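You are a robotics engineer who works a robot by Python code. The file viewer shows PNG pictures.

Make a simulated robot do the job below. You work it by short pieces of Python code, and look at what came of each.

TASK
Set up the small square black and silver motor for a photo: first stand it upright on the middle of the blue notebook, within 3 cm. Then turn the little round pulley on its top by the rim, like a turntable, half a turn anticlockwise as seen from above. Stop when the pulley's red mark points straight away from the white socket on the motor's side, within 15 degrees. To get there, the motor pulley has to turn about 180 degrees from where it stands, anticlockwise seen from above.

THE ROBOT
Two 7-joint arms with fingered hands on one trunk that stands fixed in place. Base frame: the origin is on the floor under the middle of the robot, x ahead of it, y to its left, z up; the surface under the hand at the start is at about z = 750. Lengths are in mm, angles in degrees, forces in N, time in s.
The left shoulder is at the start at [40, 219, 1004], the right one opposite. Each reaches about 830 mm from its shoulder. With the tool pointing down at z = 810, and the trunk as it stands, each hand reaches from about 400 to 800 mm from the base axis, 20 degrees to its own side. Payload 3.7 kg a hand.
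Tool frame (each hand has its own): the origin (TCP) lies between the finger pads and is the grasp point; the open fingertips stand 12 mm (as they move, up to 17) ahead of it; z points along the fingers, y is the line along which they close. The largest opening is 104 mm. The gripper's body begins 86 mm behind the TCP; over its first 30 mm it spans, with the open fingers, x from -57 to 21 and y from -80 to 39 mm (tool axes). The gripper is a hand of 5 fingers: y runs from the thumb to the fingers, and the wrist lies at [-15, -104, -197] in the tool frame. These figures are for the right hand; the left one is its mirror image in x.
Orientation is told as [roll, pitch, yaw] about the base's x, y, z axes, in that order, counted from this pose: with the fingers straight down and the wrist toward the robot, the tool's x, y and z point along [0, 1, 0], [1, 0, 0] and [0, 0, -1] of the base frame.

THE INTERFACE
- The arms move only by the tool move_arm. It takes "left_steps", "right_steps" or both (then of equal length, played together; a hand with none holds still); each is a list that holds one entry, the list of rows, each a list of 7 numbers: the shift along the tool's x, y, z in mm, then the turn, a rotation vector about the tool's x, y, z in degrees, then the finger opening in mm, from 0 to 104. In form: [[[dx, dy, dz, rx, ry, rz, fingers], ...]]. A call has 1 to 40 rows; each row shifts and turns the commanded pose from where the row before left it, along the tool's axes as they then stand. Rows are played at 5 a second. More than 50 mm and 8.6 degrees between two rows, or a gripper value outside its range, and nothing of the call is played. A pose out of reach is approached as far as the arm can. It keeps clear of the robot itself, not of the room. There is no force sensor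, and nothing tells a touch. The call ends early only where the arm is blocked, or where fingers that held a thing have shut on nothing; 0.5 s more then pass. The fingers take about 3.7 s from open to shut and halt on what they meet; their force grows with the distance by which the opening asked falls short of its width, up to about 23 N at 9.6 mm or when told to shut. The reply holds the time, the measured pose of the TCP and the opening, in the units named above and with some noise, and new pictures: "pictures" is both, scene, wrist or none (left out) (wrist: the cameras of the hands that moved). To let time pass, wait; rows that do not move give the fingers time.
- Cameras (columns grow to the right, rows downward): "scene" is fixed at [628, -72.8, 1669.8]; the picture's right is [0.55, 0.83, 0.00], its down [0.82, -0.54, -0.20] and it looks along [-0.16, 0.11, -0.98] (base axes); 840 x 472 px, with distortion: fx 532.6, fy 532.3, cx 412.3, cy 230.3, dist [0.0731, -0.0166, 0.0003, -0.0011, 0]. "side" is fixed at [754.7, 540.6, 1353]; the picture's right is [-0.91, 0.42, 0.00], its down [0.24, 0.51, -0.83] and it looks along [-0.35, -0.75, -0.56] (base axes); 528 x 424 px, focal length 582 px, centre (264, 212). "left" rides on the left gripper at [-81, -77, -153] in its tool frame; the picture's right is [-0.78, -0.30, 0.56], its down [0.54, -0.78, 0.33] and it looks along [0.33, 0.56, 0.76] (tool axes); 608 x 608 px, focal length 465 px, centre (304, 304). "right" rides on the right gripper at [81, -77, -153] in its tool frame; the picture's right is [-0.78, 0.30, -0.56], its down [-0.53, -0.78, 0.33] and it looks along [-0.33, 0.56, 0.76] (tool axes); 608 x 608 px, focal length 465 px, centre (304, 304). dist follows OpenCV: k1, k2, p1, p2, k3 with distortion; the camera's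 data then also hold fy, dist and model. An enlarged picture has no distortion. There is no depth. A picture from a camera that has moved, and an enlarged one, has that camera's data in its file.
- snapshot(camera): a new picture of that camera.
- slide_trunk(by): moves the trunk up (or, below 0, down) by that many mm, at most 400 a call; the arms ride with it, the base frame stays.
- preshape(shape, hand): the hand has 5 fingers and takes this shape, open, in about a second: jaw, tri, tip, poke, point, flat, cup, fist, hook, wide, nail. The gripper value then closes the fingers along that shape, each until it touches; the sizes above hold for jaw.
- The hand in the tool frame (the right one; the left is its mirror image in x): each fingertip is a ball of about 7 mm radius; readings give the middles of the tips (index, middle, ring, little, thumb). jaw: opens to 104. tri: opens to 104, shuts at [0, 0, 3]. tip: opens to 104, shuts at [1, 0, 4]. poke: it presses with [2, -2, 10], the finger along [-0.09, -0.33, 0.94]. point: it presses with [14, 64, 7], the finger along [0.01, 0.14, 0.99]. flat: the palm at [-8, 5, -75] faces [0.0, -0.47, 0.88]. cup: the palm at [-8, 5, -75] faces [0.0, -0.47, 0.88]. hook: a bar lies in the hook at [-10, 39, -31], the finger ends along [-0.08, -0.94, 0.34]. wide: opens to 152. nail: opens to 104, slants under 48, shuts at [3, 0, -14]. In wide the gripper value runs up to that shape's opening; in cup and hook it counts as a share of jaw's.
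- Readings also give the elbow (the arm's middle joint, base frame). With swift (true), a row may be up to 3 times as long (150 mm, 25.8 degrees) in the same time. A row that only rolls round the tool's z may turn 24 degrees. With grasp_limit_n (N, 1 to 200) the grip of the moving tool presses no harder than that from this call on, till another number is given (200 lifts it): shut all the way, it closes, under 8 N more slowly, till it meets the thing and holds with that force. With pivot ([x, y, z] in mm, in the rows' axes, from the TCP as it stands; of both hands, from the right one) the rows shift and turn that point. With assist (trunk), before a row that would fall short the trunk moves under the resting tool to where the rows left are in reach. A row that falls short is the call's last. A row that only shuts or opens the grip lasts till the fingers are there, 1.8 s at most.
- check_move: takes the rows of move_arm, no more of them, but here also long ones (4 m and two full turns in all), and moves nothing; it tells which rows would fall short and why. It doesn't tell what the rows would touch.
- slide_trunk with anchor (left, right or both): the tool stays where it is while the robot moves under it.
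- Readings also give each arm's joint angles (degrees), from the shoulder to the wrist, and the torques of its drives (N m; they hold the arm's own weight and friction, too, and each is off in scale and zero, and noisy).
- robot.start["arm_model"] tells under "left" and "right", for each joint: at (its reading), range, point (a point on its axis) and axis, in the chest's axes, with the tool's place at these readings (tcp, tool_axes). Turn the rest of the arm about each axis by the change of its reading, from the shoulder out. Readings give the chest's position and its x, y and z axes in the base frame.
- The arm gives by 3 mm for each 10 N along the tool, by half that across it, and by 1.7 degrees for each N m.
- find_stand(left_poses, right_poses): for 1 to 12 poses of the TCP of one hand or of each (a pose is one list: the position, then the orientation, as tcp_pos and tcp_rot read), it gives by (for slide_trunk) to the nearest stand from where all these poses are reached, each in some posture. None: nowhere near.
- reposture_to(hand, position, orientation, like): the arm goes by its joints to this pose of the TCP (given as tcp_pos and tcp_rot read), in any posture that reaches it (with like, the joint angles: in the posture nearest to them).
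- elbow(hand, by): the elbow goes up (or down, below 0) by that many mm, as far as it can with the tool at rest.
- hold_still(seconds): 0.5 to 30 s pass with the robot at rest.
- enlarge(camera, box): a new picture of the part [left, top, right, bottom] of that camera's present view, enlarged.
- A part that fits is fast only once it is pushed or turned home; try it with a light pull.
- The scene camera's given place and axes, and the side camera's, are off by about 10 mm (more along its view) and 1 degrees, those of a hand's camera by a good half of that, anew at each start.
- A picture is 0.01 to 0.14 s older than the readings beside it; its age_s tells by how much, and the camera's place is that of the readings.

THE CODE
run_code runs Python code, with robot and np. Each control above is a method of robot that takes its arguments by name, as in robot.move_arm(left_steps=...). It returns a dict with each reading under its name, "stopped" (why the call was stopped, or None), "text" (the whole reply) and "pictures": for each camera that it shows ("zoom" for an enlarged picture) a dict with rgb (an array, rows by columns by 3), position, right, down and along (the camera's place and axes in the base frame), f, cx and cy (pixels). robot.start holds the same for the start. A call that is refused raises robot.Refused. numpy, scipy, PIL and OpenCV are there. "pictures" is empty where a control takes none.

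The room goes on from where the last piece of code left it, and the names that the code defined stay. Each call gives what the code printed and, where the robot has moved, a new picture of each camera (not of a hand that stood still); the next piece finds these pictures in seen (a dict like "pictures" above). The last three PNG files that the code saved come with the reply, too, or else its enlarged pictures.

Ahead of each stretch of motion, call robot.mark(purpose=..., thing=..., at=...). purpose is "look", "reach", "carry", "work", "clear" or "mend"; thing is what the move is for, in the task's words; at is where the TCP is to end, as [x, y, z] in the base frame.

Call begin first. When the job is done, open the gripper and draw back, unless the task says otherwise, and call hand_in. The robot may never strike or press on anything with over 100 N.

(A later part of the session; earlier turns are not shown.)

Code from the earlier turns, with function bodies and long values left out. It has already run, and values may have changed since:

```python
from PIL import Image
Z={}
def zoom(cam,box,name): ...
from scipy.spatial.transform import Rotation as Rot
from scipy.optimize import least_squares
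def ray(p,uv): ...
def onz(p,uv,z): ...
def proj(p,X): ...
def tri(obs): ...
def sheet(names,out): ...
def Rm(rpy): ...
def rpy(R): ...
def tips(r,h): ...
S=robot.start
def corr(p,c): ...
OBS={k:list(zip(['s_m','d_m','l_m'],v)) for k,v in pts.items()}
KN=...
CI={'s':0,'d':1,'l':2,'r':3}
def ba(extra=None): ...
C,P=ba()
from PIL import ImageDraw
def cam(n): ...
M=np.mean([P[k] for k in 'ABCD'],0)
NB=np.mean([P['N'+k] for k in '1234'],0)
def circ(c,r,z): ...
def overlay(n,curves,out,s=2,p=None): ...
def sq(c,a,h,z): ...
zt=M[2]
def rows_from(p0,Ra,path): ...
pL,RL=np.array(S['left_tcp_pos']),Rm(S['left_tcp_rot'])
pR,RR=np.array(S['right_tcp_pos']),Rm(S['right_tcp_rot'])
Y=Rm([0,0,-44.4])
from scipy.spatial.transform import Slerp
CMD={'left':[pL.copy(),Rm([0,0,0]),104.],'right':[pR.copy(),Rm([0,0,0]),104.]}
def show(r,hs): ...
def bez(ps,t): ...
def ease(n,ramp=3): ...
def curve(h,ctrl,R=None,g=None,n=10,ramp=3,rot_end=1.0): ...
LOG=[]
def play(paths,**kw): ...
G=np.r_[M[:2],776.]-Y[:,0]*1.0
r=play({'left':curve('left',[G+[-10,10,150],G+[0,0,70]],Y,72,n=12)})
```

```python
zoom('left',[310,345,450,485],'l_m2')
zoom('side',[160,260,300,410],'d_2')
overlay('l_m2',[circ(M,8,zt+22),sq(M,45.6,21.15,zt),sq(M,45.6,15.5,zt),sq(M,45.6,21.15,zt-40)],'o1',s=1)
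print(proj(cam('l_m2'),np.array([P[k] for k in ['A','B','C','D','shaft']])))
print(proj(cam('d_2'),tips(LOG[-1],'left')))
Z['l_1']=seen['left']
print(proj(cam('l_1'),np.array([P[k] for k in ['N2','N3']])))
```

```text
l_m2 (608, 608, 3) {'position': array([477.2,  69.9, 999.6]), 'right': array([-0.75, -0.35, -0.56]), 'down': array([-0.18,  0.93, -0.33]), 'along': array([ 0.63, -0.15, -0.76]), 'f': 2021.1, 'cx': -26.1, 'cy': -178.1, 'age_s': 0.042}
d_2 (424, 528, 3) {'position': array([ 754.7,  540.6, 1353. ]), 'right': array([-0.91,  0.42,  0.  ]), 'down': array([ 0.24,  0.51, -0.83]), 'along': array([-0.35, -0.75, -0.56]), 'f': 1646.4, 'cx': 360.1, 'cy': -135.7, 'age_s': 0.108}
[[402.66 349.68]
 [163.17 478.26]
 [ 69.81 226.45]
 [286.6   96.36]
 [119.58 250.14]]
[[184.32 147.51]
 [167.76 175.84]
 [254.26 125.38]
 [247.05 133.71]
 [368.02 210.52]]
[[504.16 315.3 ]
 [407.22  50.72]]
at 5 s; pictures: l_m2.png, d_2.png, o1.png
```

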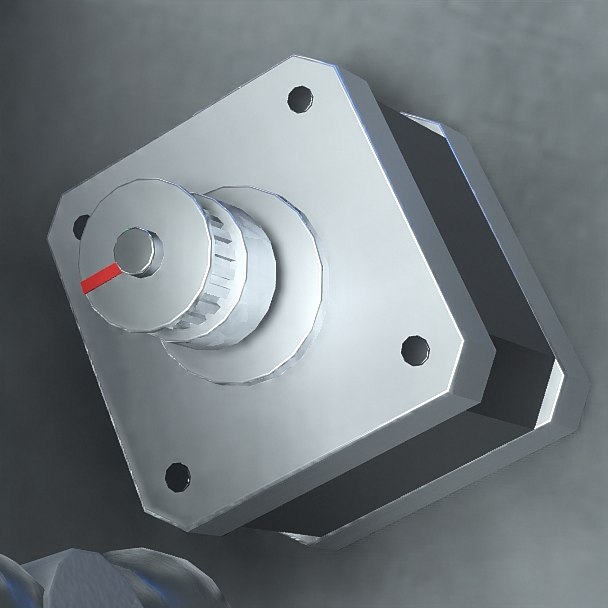

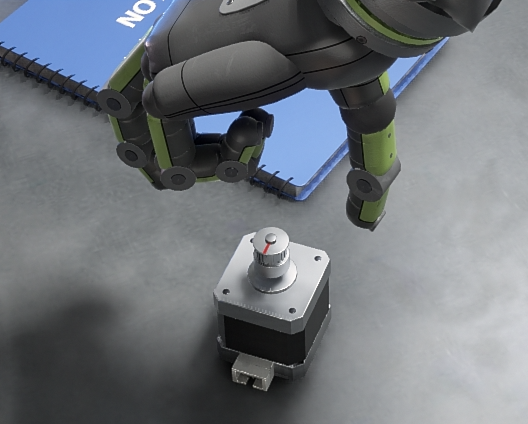

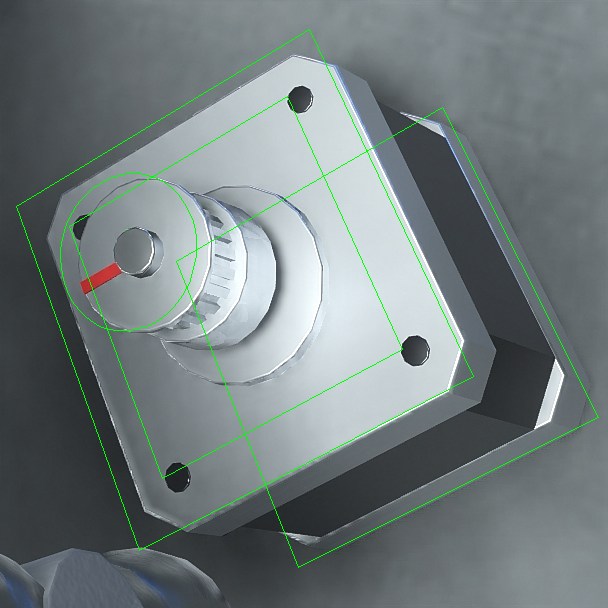

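```python
for k,u in zip(['A','B','D','shaft'],[(415.5,350.5),(177,477),(300.5,99.5),(134,250.5)]): OBS[k].append(('l_m2',u))
OBS['N2'].append(('l_1',(508,315)));OBS['N3'].append(('l_1',(410,50.5)))
T2=tips(LOG[-1],'left')
KN+=[('d_2',(365,211),T2[4]),('l_1',(291,291),T2[0]),('l_1',(262,310),T2[1])]
C,P=ba()
M=np.mean([P[k] for k in 'ABCD'],0);NB=np.mean([P['N'+k] for k in '1234'],0);print(M,NB)
d=(P['B']+P['C']-P['A']-P['D']);print(np.degrees(np.arctan2(d[1],d[0])))
```

```text
cost 14.79856100148161 145
[[-2.55 -4.7  19.48  0.35  0.23 -0.67]
 [-5.25 -0.25  0.14 -0.7  -0.14 -0.11]
 [-0.58  2.68  4.64 -0.36  0.43  0.33]
 [ 2.14  1.62 -9.91  0.06 -0.36  0.  ]]
A [567.06  76.07 790.28] [0.68 0.52 1.12]
B [588.68  98.19 790.28] [0.71 0.54 1.12]
C [610.82  76.52 790.27] [0.73 0.57 1.12]
D [589.22  54.42 790.22] [0.7  0.54 1.12]
shaft [588.84  76.4  814.12] [0.69 0.53 1.07]
mark [594.34  82.06 812.33] [0.7  0.55 1.1 ]
bat [760.23  60.5  799.23] [1.09 0.81 1.3 ]
N1 [421.55 -71.4  762.  ] [0.98 1.01 1.48]
N2 [546.41   8.77 761.9 ] [0.79 0.78 1.5 ]
N3 [ 660.26 -167.38  761.71] [1.03 1.09 1.46]
N4 [ 535.39 -248.26  762.04] [1.01 1.28 1.61]
l_lh [-0.68 -2.66]
l_lh [0.92 0.7 ]
l_lh [1.44 0.71]
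l_lh [ 0.51 -0.14]
s_lh [-1.25 -1.25]
s_lh [0.84 1.51]
d_lh [ 0.23 -0.33]
d_lh [ 0.31 -0.4 ]
d_lh [-0.78 -1.71]
d_rh [-0.31  0.09]
d_rh [-0.88  0.21]
s_rh [-0.53 -0.33]
r_0 [ 1.   -1.23]
r_0 [-0.2   0.98]
d_2 [ 0.5  -0.57]
l_1 [ 0.02 -0.49]
l_1 [-1.73  1.64]
[588.94  76.3  790.26] [ 540.9  -119.57  761.91]
45.63884759954844
at 5 s; pictures: none, as the robot has not moved
```

```python
off=np.array(LOG[-1]['left_tcp_pos'])-CMD['left'][0]
G=np.r_[M[:2],776.]
robot.mark(purpose='reach',thing='motor',at=G.tolist())
path=curve('left',[G-off],Y,56,n=7)
path+=[(path[-1][0],Y,0.)]
r=play({'left':path},grasp_limit_n=15)
```

```text
t 7.7 stopped None chest [1.9, -1.0, 1004.2]
  left tcp_pos [589.0, 78.3, 774.9]
  left tcp_rot [0.0, 0.0, -44.3]
  left grip_width 37.0
  left fingertips [[-8.0, 24.2, 3.5], [7.6, 24.9, 4.3], [25.5, -7.5, -59.8], [35.2, -8.2, -65.8], [-0.6, -27.2, 2.9]]
  left joint angles [67.3, 27.6, -58.8, 81.7, 65.8, -68.6, 0.9]
  left joint torques [17.47, 1.72, 6.09, 3.13, -0.09, 0.85, 0.05]
  left elbow [310.1, 351.5, 900.5]
  cmd [589.48  77.04 773.8 ] [  0.    0.  -44.4] 0.0
["left joints allow a turn about the tool's z of: [70.0, -140.0]"]
at 8 s; pictures: scene, left, side
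```

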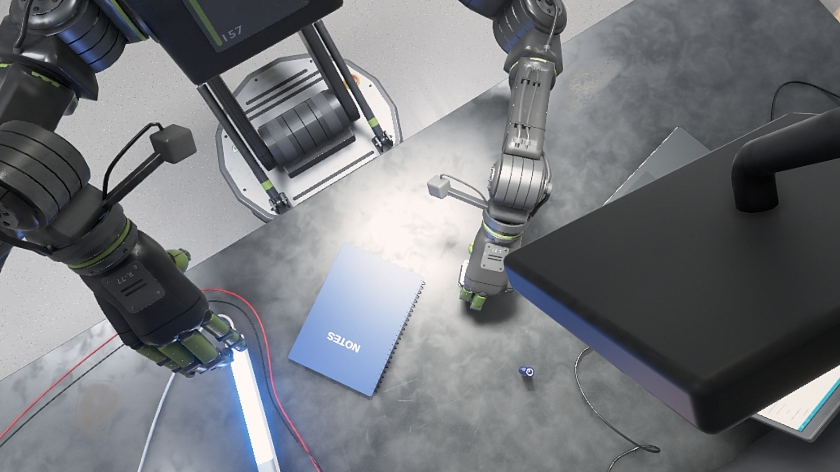

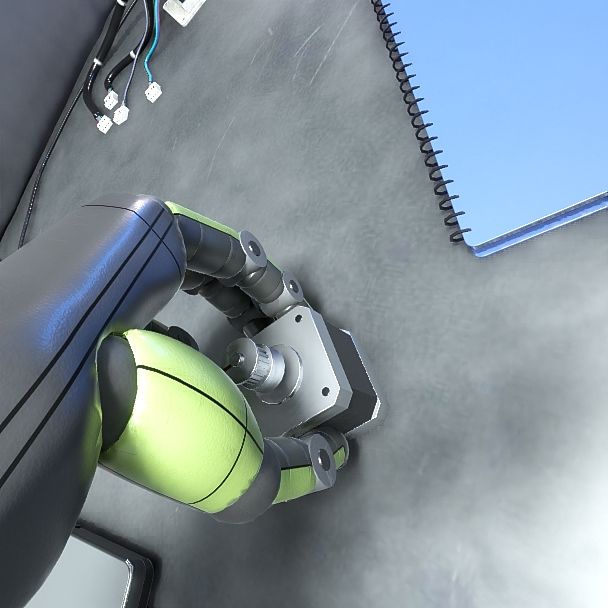

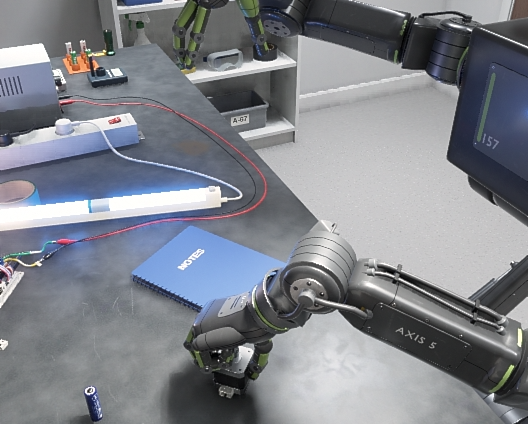

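```python
zoom('left',[205,280,395,470],'l_m3')
zoom('side',[180,320,285,410],'d_3')
overlay('l_m3',[circ(M,8,M[2]+22),sq(M,45.6,21.15,M[2]),sq(M,45.6,15.5,M[2]),sq(M,45.6,21.15,M[2]-40)],'o1',s=1)
```

```text
l_m3 (608, 608, 3) {'position': array([478.4,  73. , 927.8]), 'right': array([-0.75, -0.35, -0.56]), 'down': array([-0.18,  0.93, -0.33]), 'along': array([ 0.63, -0.15, -0.76]), 'f': 1489.2, 'cx': 316.8, 'cy': 76.8, 'age_s': 0.038}
d_3 (424, 528, 3) {'position': array([ 754.7,  540.6, 1353. ]), 'right': array([-0.91,  0.42,  0.  ]), 'down': array([ 0.24,  0.51, -0.83]), 'along': array([-0.35, -0.75, -0.56]), 'f': 2744.1, 'cx': 412.4, 'cy': -508.8, 'age_s': 0.071}
at 8 s; pictures: l_m3.png, d_3.png, o1.png
```

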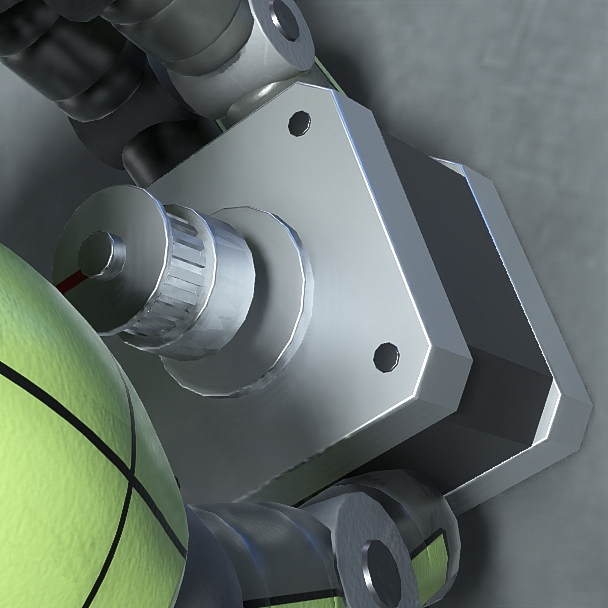

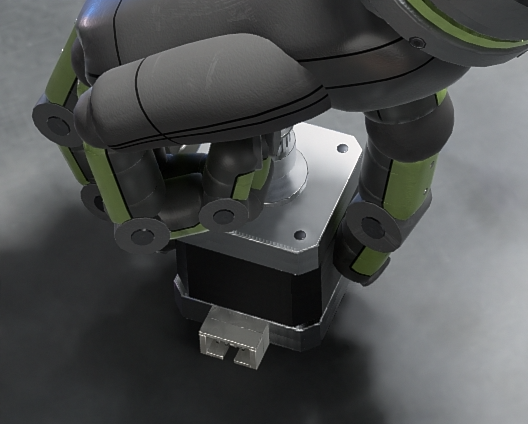

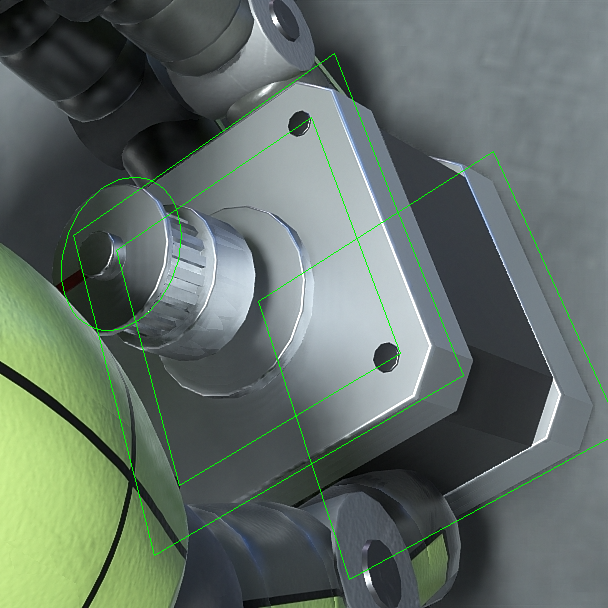

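```python
Gc=CMD['left'][0].copy()
D=Gc+np.r_[(NB-M)[:2],11.7]
robot.mark(purpose='carry',thing='motor',at=D.tolist())
r=play({'left':curve('left',[Gc+[0,0,75],D+[0,0,65],D+[0,0,9]],n=16)})
zoom('left',[205,280,395,470],'l_m4')
zoom('side',[165,205,275,305],'d_4')
```

```text
t 11.4 stopped None chest [2.7, -0.4, 1003.2]
  left tcp_pos [540.4, -118.1, 795.5]
  left tcp_rot [0.0, 0.1, -44.3]
  left grip_width 34.9
  left fingertips [[-8.5, 25.3, 3.9], [7.6, 24.9, 4.3], [24.9, -3.9, -65.1], [36.8, -5.3, -71.4], [-0.6, -27.2, 2.9]]
  left joint angles [72.8, 3.3, -66.4, 77.2, 53.2, -72.5, 22.5]
  left joint torques [18.53, -0.49, 7.06, 3.15, -0.15, 1.08, 0.12]
  left elbow [348.8, 216.9, 914.1]
  cmd [ 541.44 -118.83  794.5 ] [  0.    0.  -44.4] 0.0
["left joints allow a turn about the tool's z of: [70.0, -90.0]"]
l_m4 (608, 608, 3) {'position': array([ 429. , -123.2,  949. ]), 'right': array([-0.75, -0.35, -0.56]), 'down': array([-0.18,  0.93, -0.33]), 'along': array([ 0.63, -0.15, -0.76]), 'f': 1489.2, 'cx': 316.8, 'cy': 76.8, 'age_s': 0.041}
d_4 (424, 528, 3) {'position': array([ 754.7,  540.6, 1353. ]), 'right': array([-0.91,  0.42,  0.  ]), 'down': array([ 0.24,  0.51, -0.83]), 'along': array([-0.35, -0.75, -0.56]), 'f': 2469.7, 'cx': 450.6, 'cy': 29.7, 'age_s': 0.107}
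at 11 s; pictures: scene, left, side, l_m4.png, d_4.png
```

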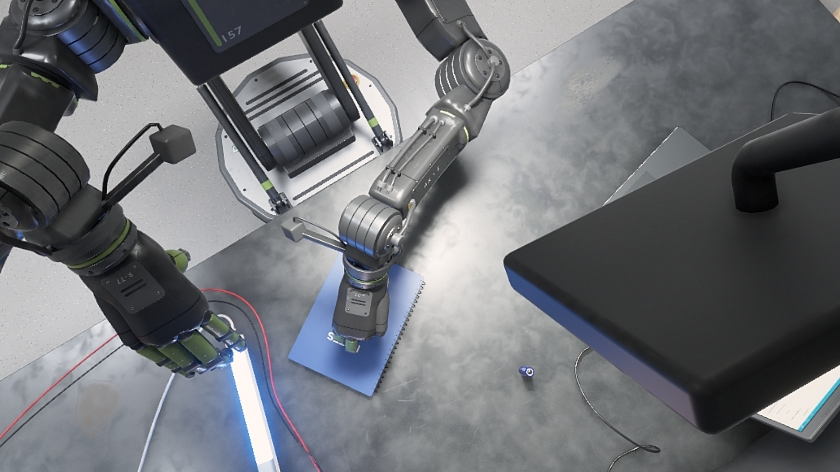

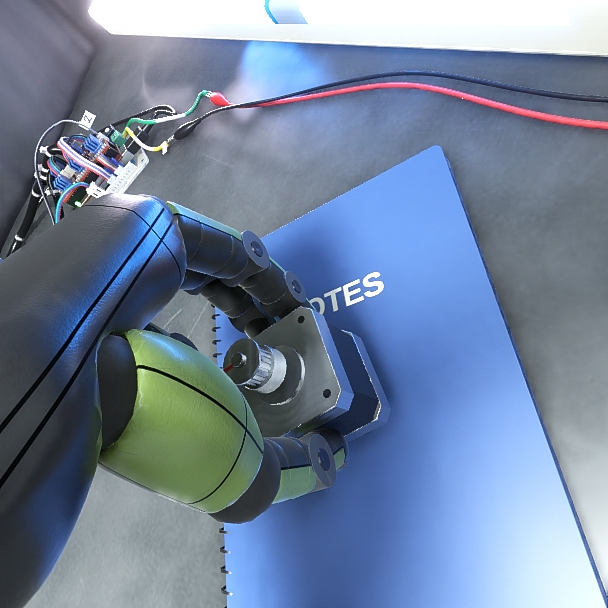

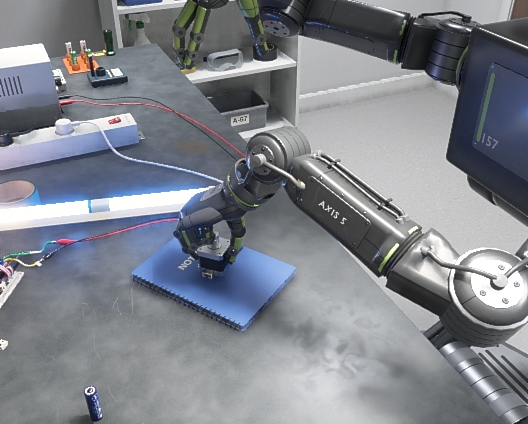

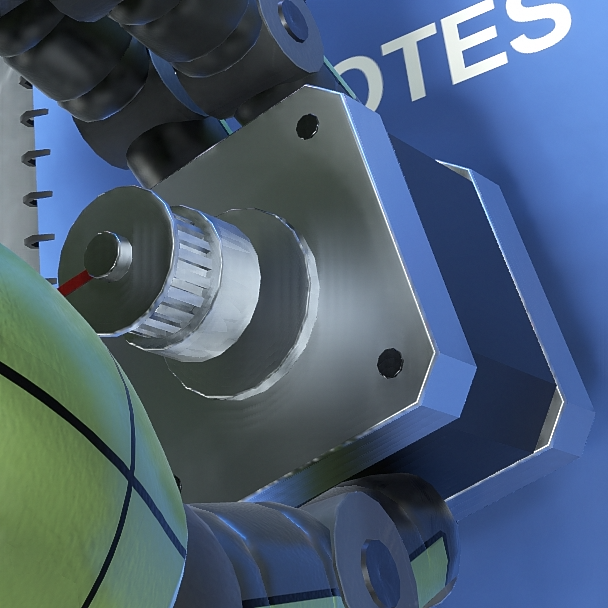

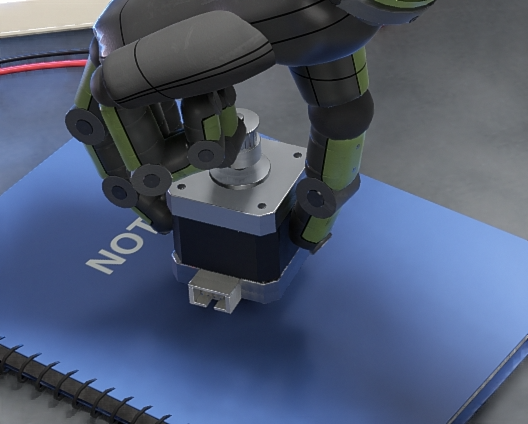

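```python
r=play({'left':curve('left',[D+[0,0,-0.5]],n=4)})
zoom('left',[205,280,395,470],'l_m5')
robot.mark(purpose='clear',thing='motor',at=D.tolist())
r=play({'left':[(CMD['left'][0],Y,64.)]})
zoom('left',[205,280,395,470],'l_m6')
zoom('side',[165,205,275,305],'d_6')
```

```text
t 12.6 stopped None chest [2.4, -0.4, 1003.2]
  left tcp_pos [540.3, -118.5, 787.5]
  left tcp_rot [0.0, 0.0, -44.3]
  left grip_width 34.9
  left fingertips [[-8.5, 25.3, 3.9], [7.6, 24.9, 4.3], [24.9, -3.9, -65.1], [36.8, -5.3, -71.4], [-0.6, -27.2, 2.9]]
  left joint angles [71.9, 3.4, -66.8, 77.1, 52.6, -71.6, 22.4]
  left joint torques [17.11, -0.89, 6.01, 2.58, -0.31, 0.89, 0.06]
  left elbow [345.9, 218.4, 912.6]
  cmd [ 541.44 -118.83  785.  ] [  0.    0.  -44.4] 0.0
["left joints allow a turn about the tool's z of: [70.0, -90.0]"]
l_m5 (608, 608, 3) {'position': array([ 429. , -122. ,  939.8]), 'right': array([-0.75, -0.35, -0.56]), 'down': array([-0.18,  0.93, -0.33]), 'along': array([ 0.63, -0.15, -0.76]), 'f': 1489.2, 'cx': 316.8, 'cy': 76.8, 'age_s': 0.042}
t 14.1 stopped None chest [2.4, -0.3, 1003.2]
  left tcp_pos [540.1, -119.0, 787.4]
  left tcp_rot [0.0, 0.1, -44.3]
  left grip_width 65.1
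  left fingertips [[-9.0, 38.8, 3.9], [7.7, 39.2, 3.8], [24.8, -7.0, -56.3], [37.1, -8.2, -64.1], [0.5, -39.6, 2.5]]
  left joint angles [71.9, 3.3, -66.8, 76.9, 52.6, -71.6, 22.3]
  left joint torques [17.48, -0.89, 6.02, 2.9, -0.17, 0.8, 0.07]
  left elbow [341.7, 218.9, 912.7]
  cmd [ 541.44 -118.83  785.  ] [  0.    0.  -44.4] 64.0
["left joints allow a turn about the tool's z of: [70.0, -90.0]"]
l_m6 (608, 608, 3) {'position': array([ 429.5, -122. ,  941.5]), 'right': array([-0.75, -0.35, -0.56]), 'down': array([-0.18,  0.93, -0.33]), 'along': array([ 0.63, -0.15, -0.76]), 'f': 1489.2, 'cx': 316.8, 'cy': 76.8, 'age_s': 0.044}
d_6 (424, 528, 3) {'position': array([ 754.7,  540.6, 1353. ]), 'right': array([-0.91,  0.42,  0.  ]), 'down': array([ 0.24,  0.51, -0.83]), 'along': array([-0.35, -0.75, -0.56]), 'f': 2469.7, 'cx': 450.6, 'cy': 29.7, 'age_s': 0.076}
at 14 s; pictures: scene, left, side, l_m5.png, l_m6.png, d_6.png
```

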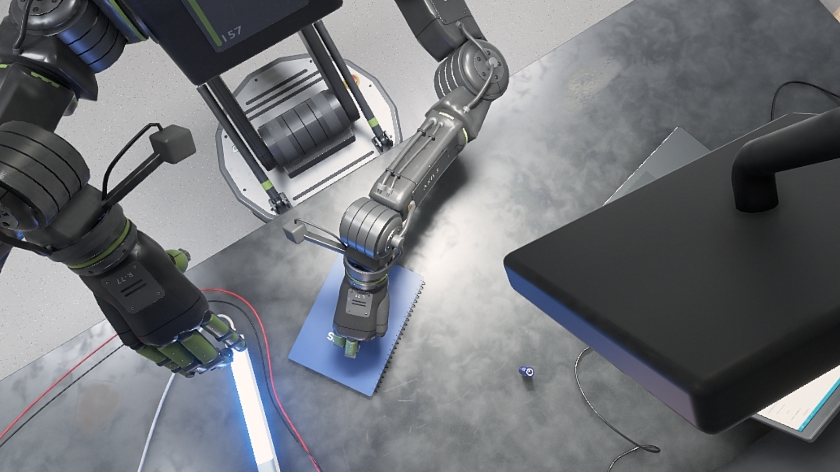

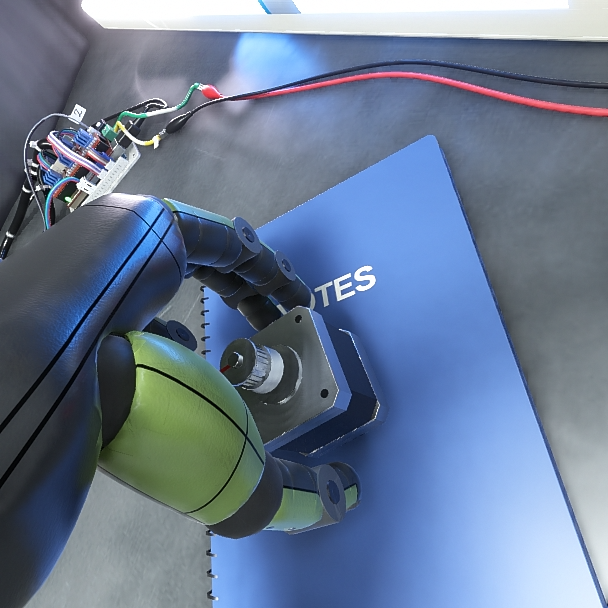

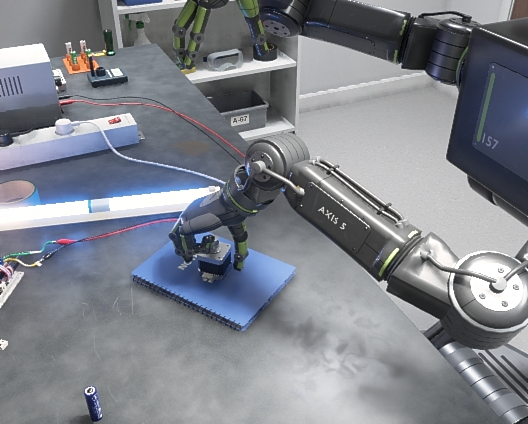

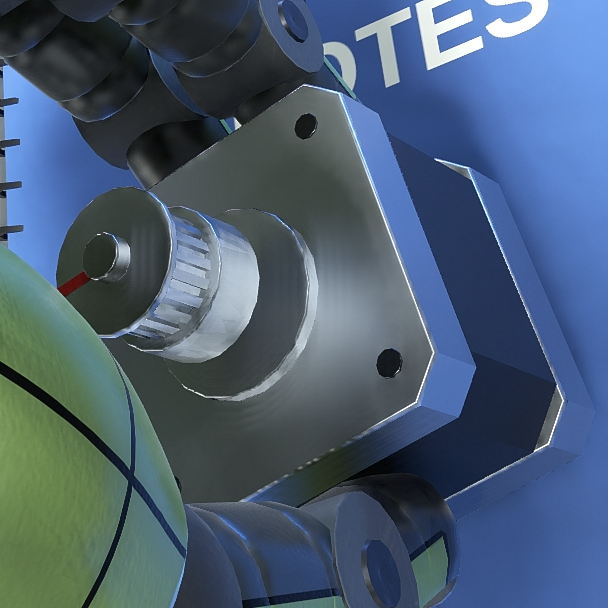

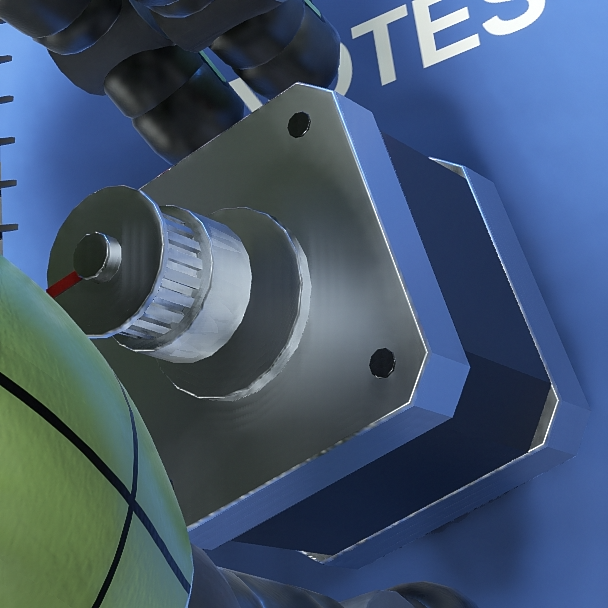

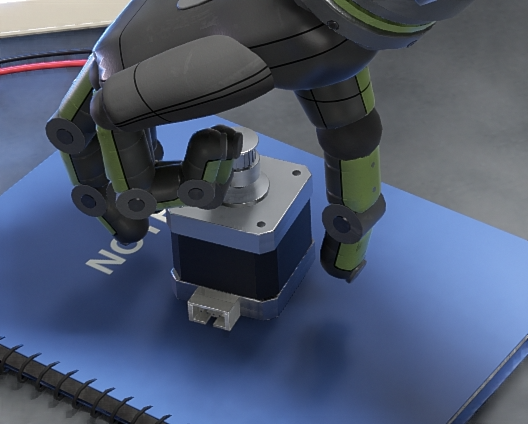

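```python
PK=np.array([505,165,905.])
robot.mark(purpose='clear',thing='motor',at=PK.tolist())
p0=CMD['left'][0]
r=play({'left':[(q,Y,g) for q,_,g in curve('left',[p0+[0,0,80],p0+[0,0,125],p0+[0,0,135],PK],n=14)]})
Mn=np.array([540,-120.5,802.])
def zoom_at(c,X,half,name):
    u=proj(corr(seen[c],C[CI[name[0]]]),X)[0]
    H,W=seen[c]['rgb'].shape[:2]
    b=[max(0,int(u[0]-half)),max(0,int(u[1]-half)),min(W,int(u[0]+half)),min(H,int(u[1]+half))]
    return zoom(c,b,name)
zoom_at('scene',Mn,30,'s_7');zoom_at('side',Mn-[0,0,8],36,'d_7');zoom('right',[0,240,130,370],'r_7')
```

```text
t 17.4 stopped None chest [2.5, 0.1, 1003.6]
  left tcp_pos [504.6, 165.8, 908.5]
  left tcp_rot [0.0, 0.0, -44.3]
  left grip_width 65.2
  left fingertips [[-9.0, 38.8, 3.9], [7.7, 39.2, 3.8], [25.2, -7.1, -55.1], [36.0, -7.0, -62.2], [0.5, -39.6, 2.5]]
  left joint angles [72.4, 44.2, -45.5, 102.8, 79.0, -86.6, 6.0]
  left joint torques [14.98, 1.92, 5.22, 0.93, -0.05, 0.79, 0.04]
  left elbow [269.6, 432.1, 946.4]
  cmd [505. 165. 905.] [  0.    0.  -44.4] 64.0
["left joints allow a turn about the tool's z of: [140.0, -190.0]"]
s_7 (475, 840, 3) {'position': array([ 628. ,  -72.8, 1669.8]), 'right': array([0.55, 0.83, 0.  ]), 'down': array([ 0.82, -0.54, -0.2 ]), 'along': array([-0.16,  0.11, -0.98]), 'f': 4229.4, 'cx': 880.9, 'cy': -433.4, 'age_s': 0.049}
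d_7 (424, 528, 3) {'position': array([ 754.7,  540.6, 1353. ]), 'right': array([-0.91,  0.42,  0.  ]), 'down': array([ 0.24,  0.51, -0.83]), 'along': array([-0.35, -0.75, -0.56]), 'f': 3430.1, 'cx': 564.3, 'cy': -29.4, 'age_s': 0.046}
r_7 (608, 608, 3) {'position': array([ 391.1, -150.8, 1208.2]), 'right': array([ 0.3 , -0.78,  0.56]), 'down': array([-0.78, -0.53, -0.33]), 'along': array([ 0.55, -0.33, -0.76]), 'f': 2176.5, 'cx': 1421.8, 'cy': 299.3, 'age_s': 0.044}
at 17 s; pictures: scene, left, side, s_7.png, d_7.png, r_7.png
```

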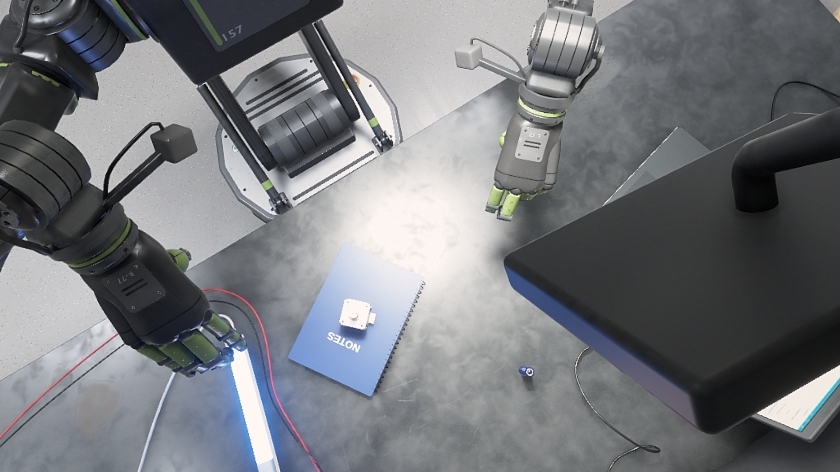

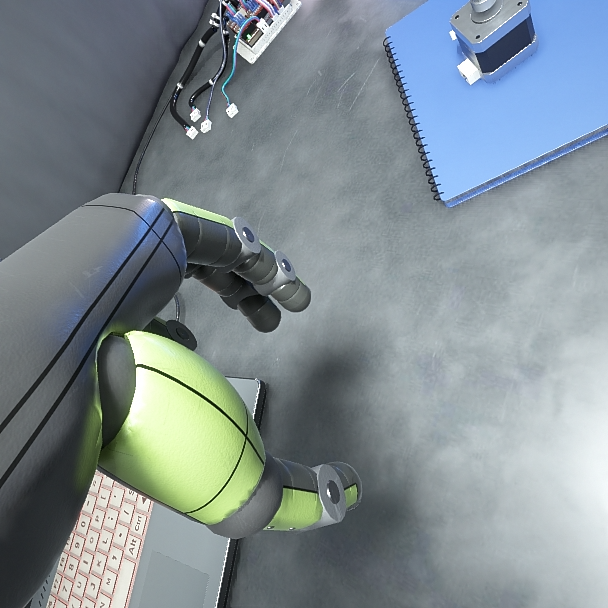

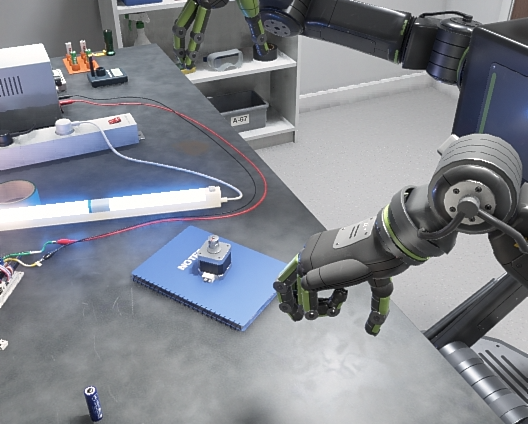

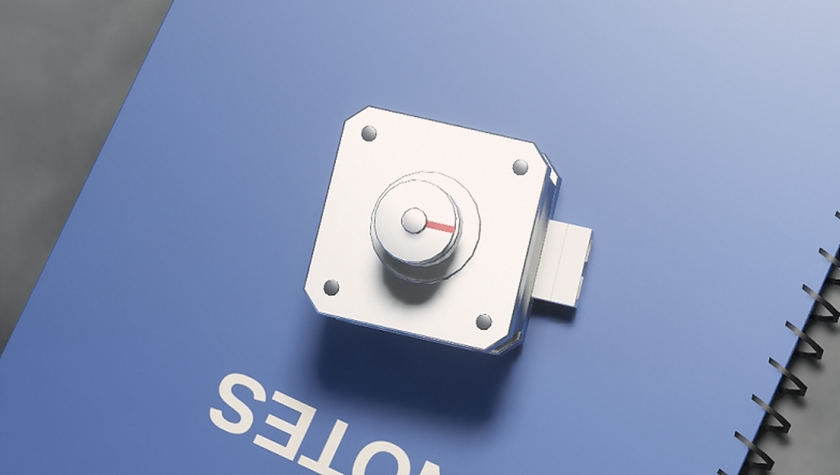

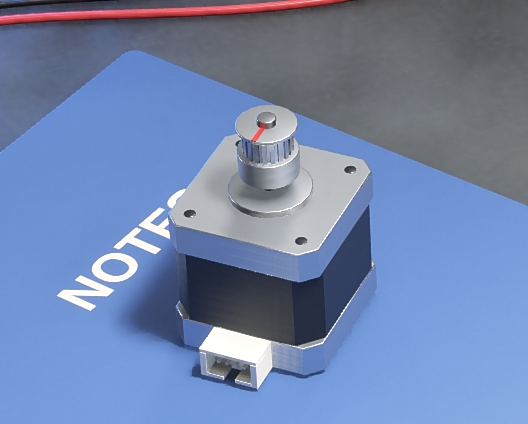

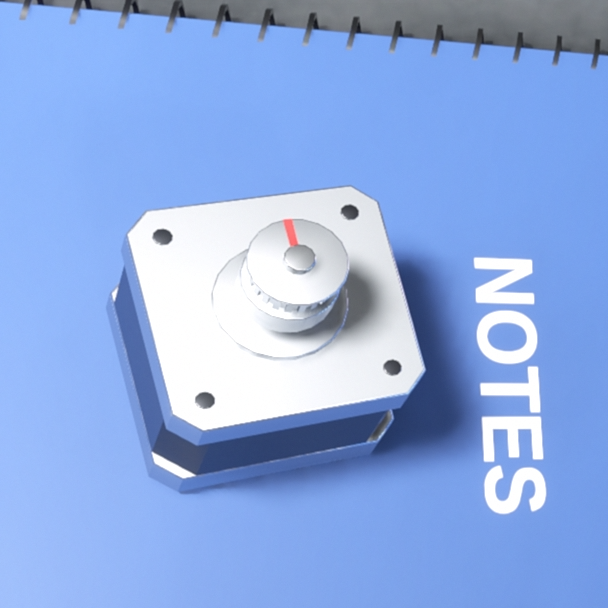

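```python
p2={'A':[(369,133),(350,169.5),(205,400)],'B':[(520,167),(301,240.5),(162,237)],'C':[(484,322),(190,213.5),(349.5,212.5)],'D':[(331.5,287.5),None,(392,367.5)],'shaft':[(413.5,220),(266,117),(300.5,257)],'mark':[(455,230),(253,142),(288,220)]}
for k,v in p2.items(): OBS[k+'2']=[(n,u) for n,u in zip(['s_7','d_7','r_7'],v) if u]
for k,u in zip(['A2','D2','shaft2'],[(382.5,363),(299,124.5),(91,255)]): OBS[k].append(('l_m6',u))
def ba(verbose=True):
    keys=list(OBS)
    pics=sorted({n for k in keys for n,u in OBS[k] if n[0] in 'lr'})
    gid={n:(n[0],)+tuple(np.round(Z[n]['position'],1)) for n in pics};gs=sorted(set(gid.values()))
    nk=3*len(keys)
    x0=np.r_[np.zeros(24),np.concatenate([tri([(Z[n],u) for n,u in OBS[k]])[0] for k in keys]),np.zeros(6*len(gs))]
    def res(x):
        C=x[:24].reshape(4,6);P=dict(zip(keys,x[24:24+nk].reshape(-1,3)));E=x[24+nk:].reshape(-1,6)
        r=[C[0]/[7,7,12,.7,.7,.7],C[1]/[7,7,12,.7,.7,.7],C[2]/[4,4,6,.4,.4,.4],C[3]/[4,4,6,.4,.4,.4],(E/[.45,.45,.45,.05,.05,.05]).ravel()]
        cache={}
        def e(n,u,X,noise=True):
            if (n,noise) not in cache: cache[n,noise]=corr(Z[n],C[CI[n[0]]]+(E[gs.index(gid[n])] if noise and n in gid else 0))
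            p=cache[n,noise]
            return (proj(p,X)[0]-u)*((X-p['position'])@p['along'])/p['f']
        for k in keys:
            for n,u in OBS[k]: r.append(e(n,u,P[k])/(0.8 if k[0]=='N' else 0.2))
        for n,u,X in KN: r.append(e(n,u,X,False)/1.5)
        for s in ['','2']:
          for a,b in ['AB','BC','CD','DA']:
            r.append([(np.linalg.norm(P[a+s]-P[b+s])-31)/0.15,(P[a+s][2]-P[b+s][2])/0.15])
        for a in '234': r.append([(P['N1'][2]-P['N'+a][2])/0.7])
        return np.concatenate(r)
    s=least_squares(res,x0)
    C=s.x[:24].reshape(4,6);P=dict(zip(keys,s.x[24:24+nk].reshape(-1,3)))
    cov=np.linalg.inv(s.jac.T@s.jac);sd=np.sqrt(np.diag(cov))[24:24+nk].reshape(-1,3)
    print('cost',s.cost,len(s.fun));print(C);print(s.x[24+nk:].reshape(-1,6))
    for i,k in enumerate(keys):
        if k[-1]=='2': print(k,P[k],sd[i])
    if verbose:
      for n,u,X in KN:
        p=corr(Z[n],C[CI[n[0]]]);print(n,(proj(p,X)[0]-u)*((X-p['position'])@p['along'])/p['f'])
    return C,P
C,P=ba(False)
M2=np.mean([P[k+'2'] for k in 'ABCD'],0);NB=np.mean([P['N'+k] for k in '1234'],0);print(M2,NB)
az=lambda d:np.degrees(np.arctan2(d[1],d[0]))
print('socket',az(P['B2']+P['C2']-P['A2']-P['D2']),'mark',az(P['mark2']-P['shaft2']))
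assert np.linalg.norm(M2-Mn)<4
Y0=-55.
robot.mark(purpose='reach',thing='pulley',at=[float(M2[0]),float(M2[1]),820.])
r=robot.preshape(shape='tri',hand='right');show(r,['right'])
Hh=np.r_[M2[:2],850.]
r=play({'right':curve('right',[Hh+[0,0,70],Hh],Rm([0,0,Y0]),32,n=14)})
zoom('right',[200,270,400,470],'r_8');zoom('side',[165,185,275,285],'d_8')
```

```text
cost 26.246742735670445 223
[[ -2.2   -3.54  20.14   0.4    0.21  -0.89]
 [ -4.78   0.82   0.59  -0.6   -0.18  -0.11]
 [  0.87   2.38   3.98  -0.39   0.11   0.23]
 [  1.79   1.38 -11.05   0.17  -0.28  -0.07]]
[[ 0.22  0.06 -0.16 -0.    0.02  0.01]
 [ 0.55 -0.13  0.03  0.    0.02 -0.  ]
 [-0.65  0.05 -0.02 -0.   -0.03 -0.  ]
 [ 0.03 -0.01  0.01  0.    0.   -0.  ]
 [-0.09 -0.02 -0.15  0.   -0.01 -0.  ]]
N2 [546.72   8.91 762.98] [0.75 0.75 1.1 ]
A2 [ 517.68 -118.31  804.44] [0.58 0.51 0.78]
B2 [539.63 -96.55 804.43] [0.58 0.52 0.78]
C2 [ 561.43 -118.54  804.42] [0.59 0.53 0.78]
D2 [ 539.45 -140.31  804.43] [0.6  0.52 0.78]
shaft2 [ 539.49 -118.4   828.34] [0.56 0.5  0.75]
mark2 [ 545.16 -112.96  825.98] [0.56 0.51 0.77]
[ 539.55 -118.43  804.43] [ 541.47 -119.23  763.07]
socket 44.73855551220586 mark 43.84240809404021
t 18.3 stopped None chest [2.5, 0.1, 1003.6]
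  right tcp_pos [467.2, -232.4, 1054.5]
  right tcp_rot [-0.1, 0.0, 0.0]
  right grip_width 101.9
  right fingertips [[9.5, 58.2, 2.9], [-8.8, 58.8, 4.3], [-25.6, -7.0, -52.3], [-35.6, -9.5, -56.7], [-0.3, -59.4, 1.9]]
  right joint angles [98.8, 46.2, -50.1, 104.1, 74.9, -112.0, 48.2]
  right joint torques [13.18, -0.88, 5.15, -1.58, -0.63, 0.59, -0.06]
  right elbow [265.1, -440.6, 1050.9]
  cmd [ 465.8 -231.3 1055.2] [0. 0. 0.] 104.0
t 22.4 stopped None chest [1.8, -0.3, 1004.3]
  right tcp_pos [538.9, -119.0, 852.5]
  right tcp_rot [-0.1, 0.0, -55.1]
  right grip_width 31.8
  right fingertips [[7.6, 22.7, 3.6], [-8.4, 22.9, 4.2], [-24.5, -7.8, -56.1], [-37.4, -8.0, -61.7], [0.2, -23.5, 1.8]]
  right joint angles [105.7, 19.0, -103.1, 89.0, 73.8, -102.7, 120.9]
  right joint torques [17.21, 0.45, 5.84, -2.01, -0.71, -0.31, -0.03]
  right elbow [336.8, -304.1, 1081.6]
  cmd [ 539.55 -118.43  850.  ] [  0.   0. -55.] 32.0
["right joints allow a turn about the tool's z of: [80.0, -200.0]"]
r_8 (608, 608, 3) {'position': array([ 563.7,   -9.6, 1005.5]), 'right': array([-0.47, -0.68,  0.56]), 'down': array([-0.88,  0.33, -0.33]), 'along': array([ 0.04, -0.65, -0.76]), 'f': 1414.7, 'cx': 316.2, 'cy': 103.4, 'age_s': 0.032}
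d_8 (424, 528, 3) {'position': array([ 754.7,  540.6, 1353. ]), 'right': array([-0.91,  0.42,  0.  ]), 'down': array([ 0.24,  0.51, -0.83]), 'along': array([-0.35, -0.75, -0.56]), 'f': 2469.7, 'cx': 450.6, 'cy': 114.5, 'age_s': 0.066}
at 22 s; pictures: scene, right, side, r_8.png, d_8.png
```

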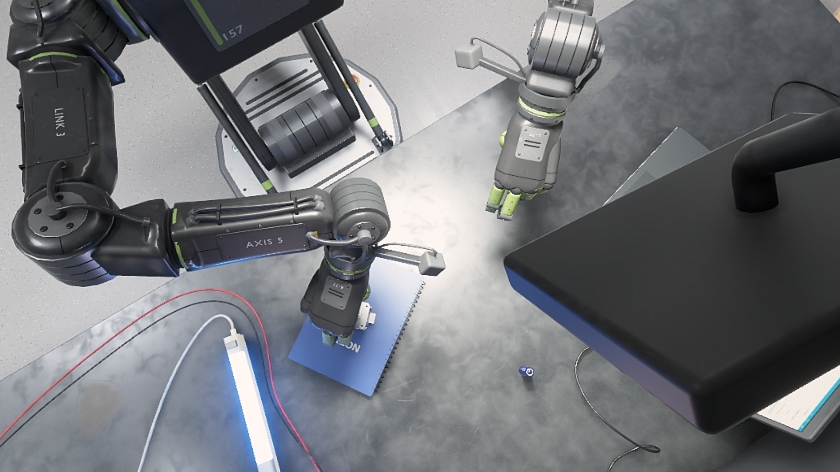

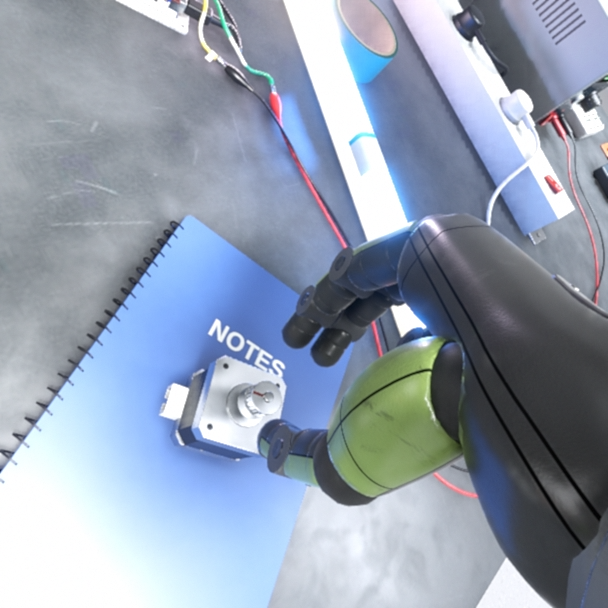

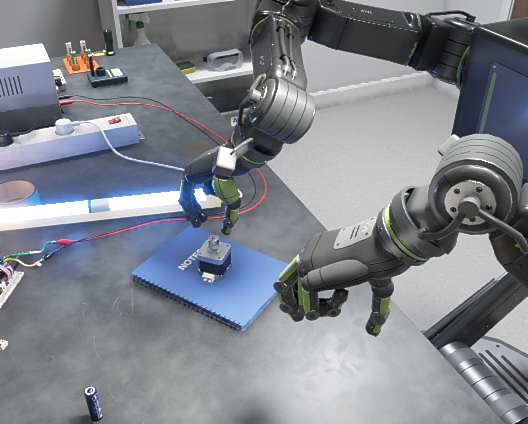

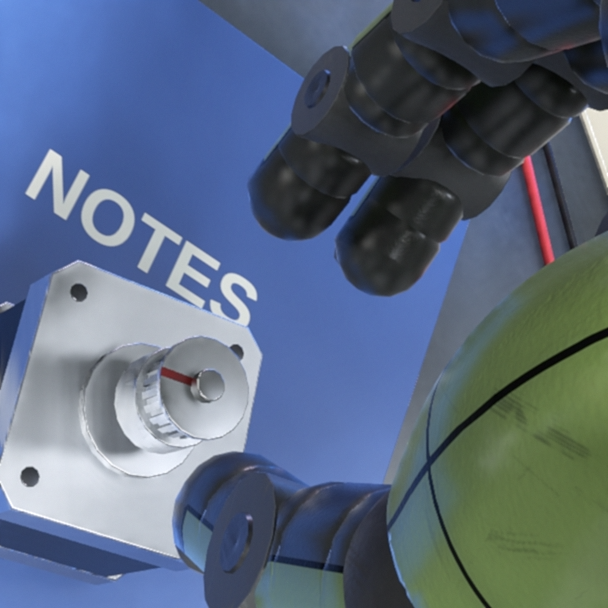

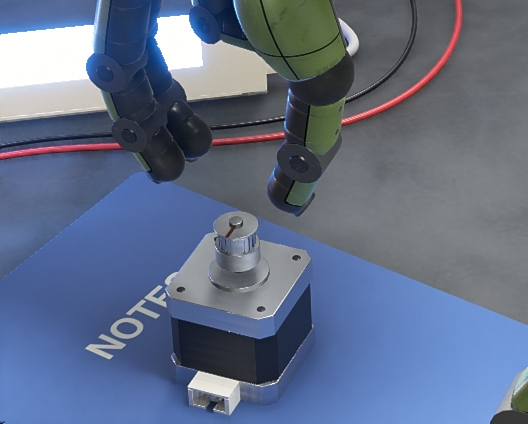

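```python
T8=tips(LOG[-1],'right')
for k,u in zip(['C2','B2','D2','shaft2'],[(79,292),(30,476),(236,353),(209,385)]): OBS[k].append(('r_8',u))
Z['r_f8']=seen['right'];OBS['N3'].append(('r_f8',(188,213)))
KN+=[('r_8',(294,195),T8[0]),('r_8',(381,250),T8[1]),('d_8',(166,163),T8[0]),('d_8',(194,141),T8[1]),('d_8',(287,193),T8[4])]
C,P=ba()
M2=np.mean([P[k+'2'] for k in 'ABCD'],0);print(M2)
print(T8)
for a,b in [((294,195),(166,163)),((381,250),(194,141)),((220,505),(287,193)),((209,385),(236,220))]:
    print(tri([(cam('r_8'),a),(cam('d_8'),b)]))
def ball(p,X,r=7):
    d=X-p['position'];d/=np.linalg.norm(d);a=np.cross(d,[0,0,1]);a/=np.linalg.norm(a);b=np.cross(d,a);t=np.linspace(0,2*np.pi,50)[:,None]
    return X+r*(np.cos(t)*a+np.sin(t)*b)
for n in ['r_8','d_8']:
    overlay(n,[ball(cam(n),T8[i]) for i in (0,1,4)]+[circ(M2,8,M2[2]+22),sq(M2,44.7,15.5,M2[2])],'o_'+n)
```

```text
cost 31.30809442581031 249
[[ -1.75  -3.57  19.86   0.4    0.18  -0.89]
 [ -4.71   0.59   0.5   -0.62  -0.18  -0.11]
 [  0.96   2.45   3.94  -0.38   0.09   0.23]
 [  4.     1.39 -10.82   0.14  -0.51  -0.08]]
[[ 0.21  0.07 -0.17 -0.    0.02  0.  ]
 [ 0.59 -0.13  0.05  0.    0.02 -0.  ]
 [-0.67  0.06 -0.02 -0.01 -0.04  0.  ]
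 [ 0.01 -0.01  0.07 -0.    0.01  0.  ]
 [-0.28 -0.12 -0.21  0.01 -0.03  0.  ]
 [ 0.43 -0.05  0.03  0.    0.02 -0.01]]
N2 [546.72   8.93 762.85] [0.66 0.71 0.99]
A2 [ 517.64 -118.31  804.35] [0.43 0.45 0.64]
B2 [539.61 -96.54 804.35] [0.43 0.45 0.64]
C2 [ 561.41 -118.54  804.34] [0.43 0.45 0.64]
D2 [ 539.4  -140.31  804.35] [0.44 0.46 0.64]
shaft2 [ 539.53 -118.38  828.16] [0.42 0.44 0.62]
mark2 [ 545.17 -112.97  825.9 ] [0.42 0.45 0.64]
l_lh [-1.53 -2.78]
l_lh [0.72 0.89]
l_lh [1.32 0.85]
l_lh [ 0.46 -0.05]
s_lh [-1.07 -1.12]
s_lh [1.36 1.4 ]
d_lh [ 0.32 -0.28]
d_lh [ 0.26 -0.43]
d_lh [-0.82 -1.71]
d_rh [-0.19  0.45]
d_rh [-0.74  0.62]
s_rh [-1.42 -1.57]
r_0 [-0.42 -1.24]
r_0 [-1.47  1.59]
d_2 [ 0.52 -0.3 ]
l_1 [-0.28 -0.32]
l_1 [-1.96  1.75]
r_8 [0.81 0.99]
r_8 [-0.19  0.84]
d_8 [ 0.52 -0.19]
d_8 [-0.06 -0.16]
d_8 [ 1.12 -1.93]
[ 539.51 -118.42  804.35]
[[ 558.12 -133.27  848.89]
 [ 545.11 -142.59  848.31]
 [ 514.42 -126.56  908.64]
 [ 503.74 -133.78  914.27]
 [ 525.62  -99.61  850.7 ]]
(array([ 559.2 , -132.  ,  849.91]), array([0.2, 0.2]))
(array([ 545.31, -143.18,  848.02]), array([0.49, 0.49]))
(array([528.03, -97.19, 850.68]), array([0.27, 0.27]))
(array([ 539.93, -116.95,  829.29]), array([0.01, 0.01]))
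at 22 s; pictures: o_r_8.png, o_d_8.png
```

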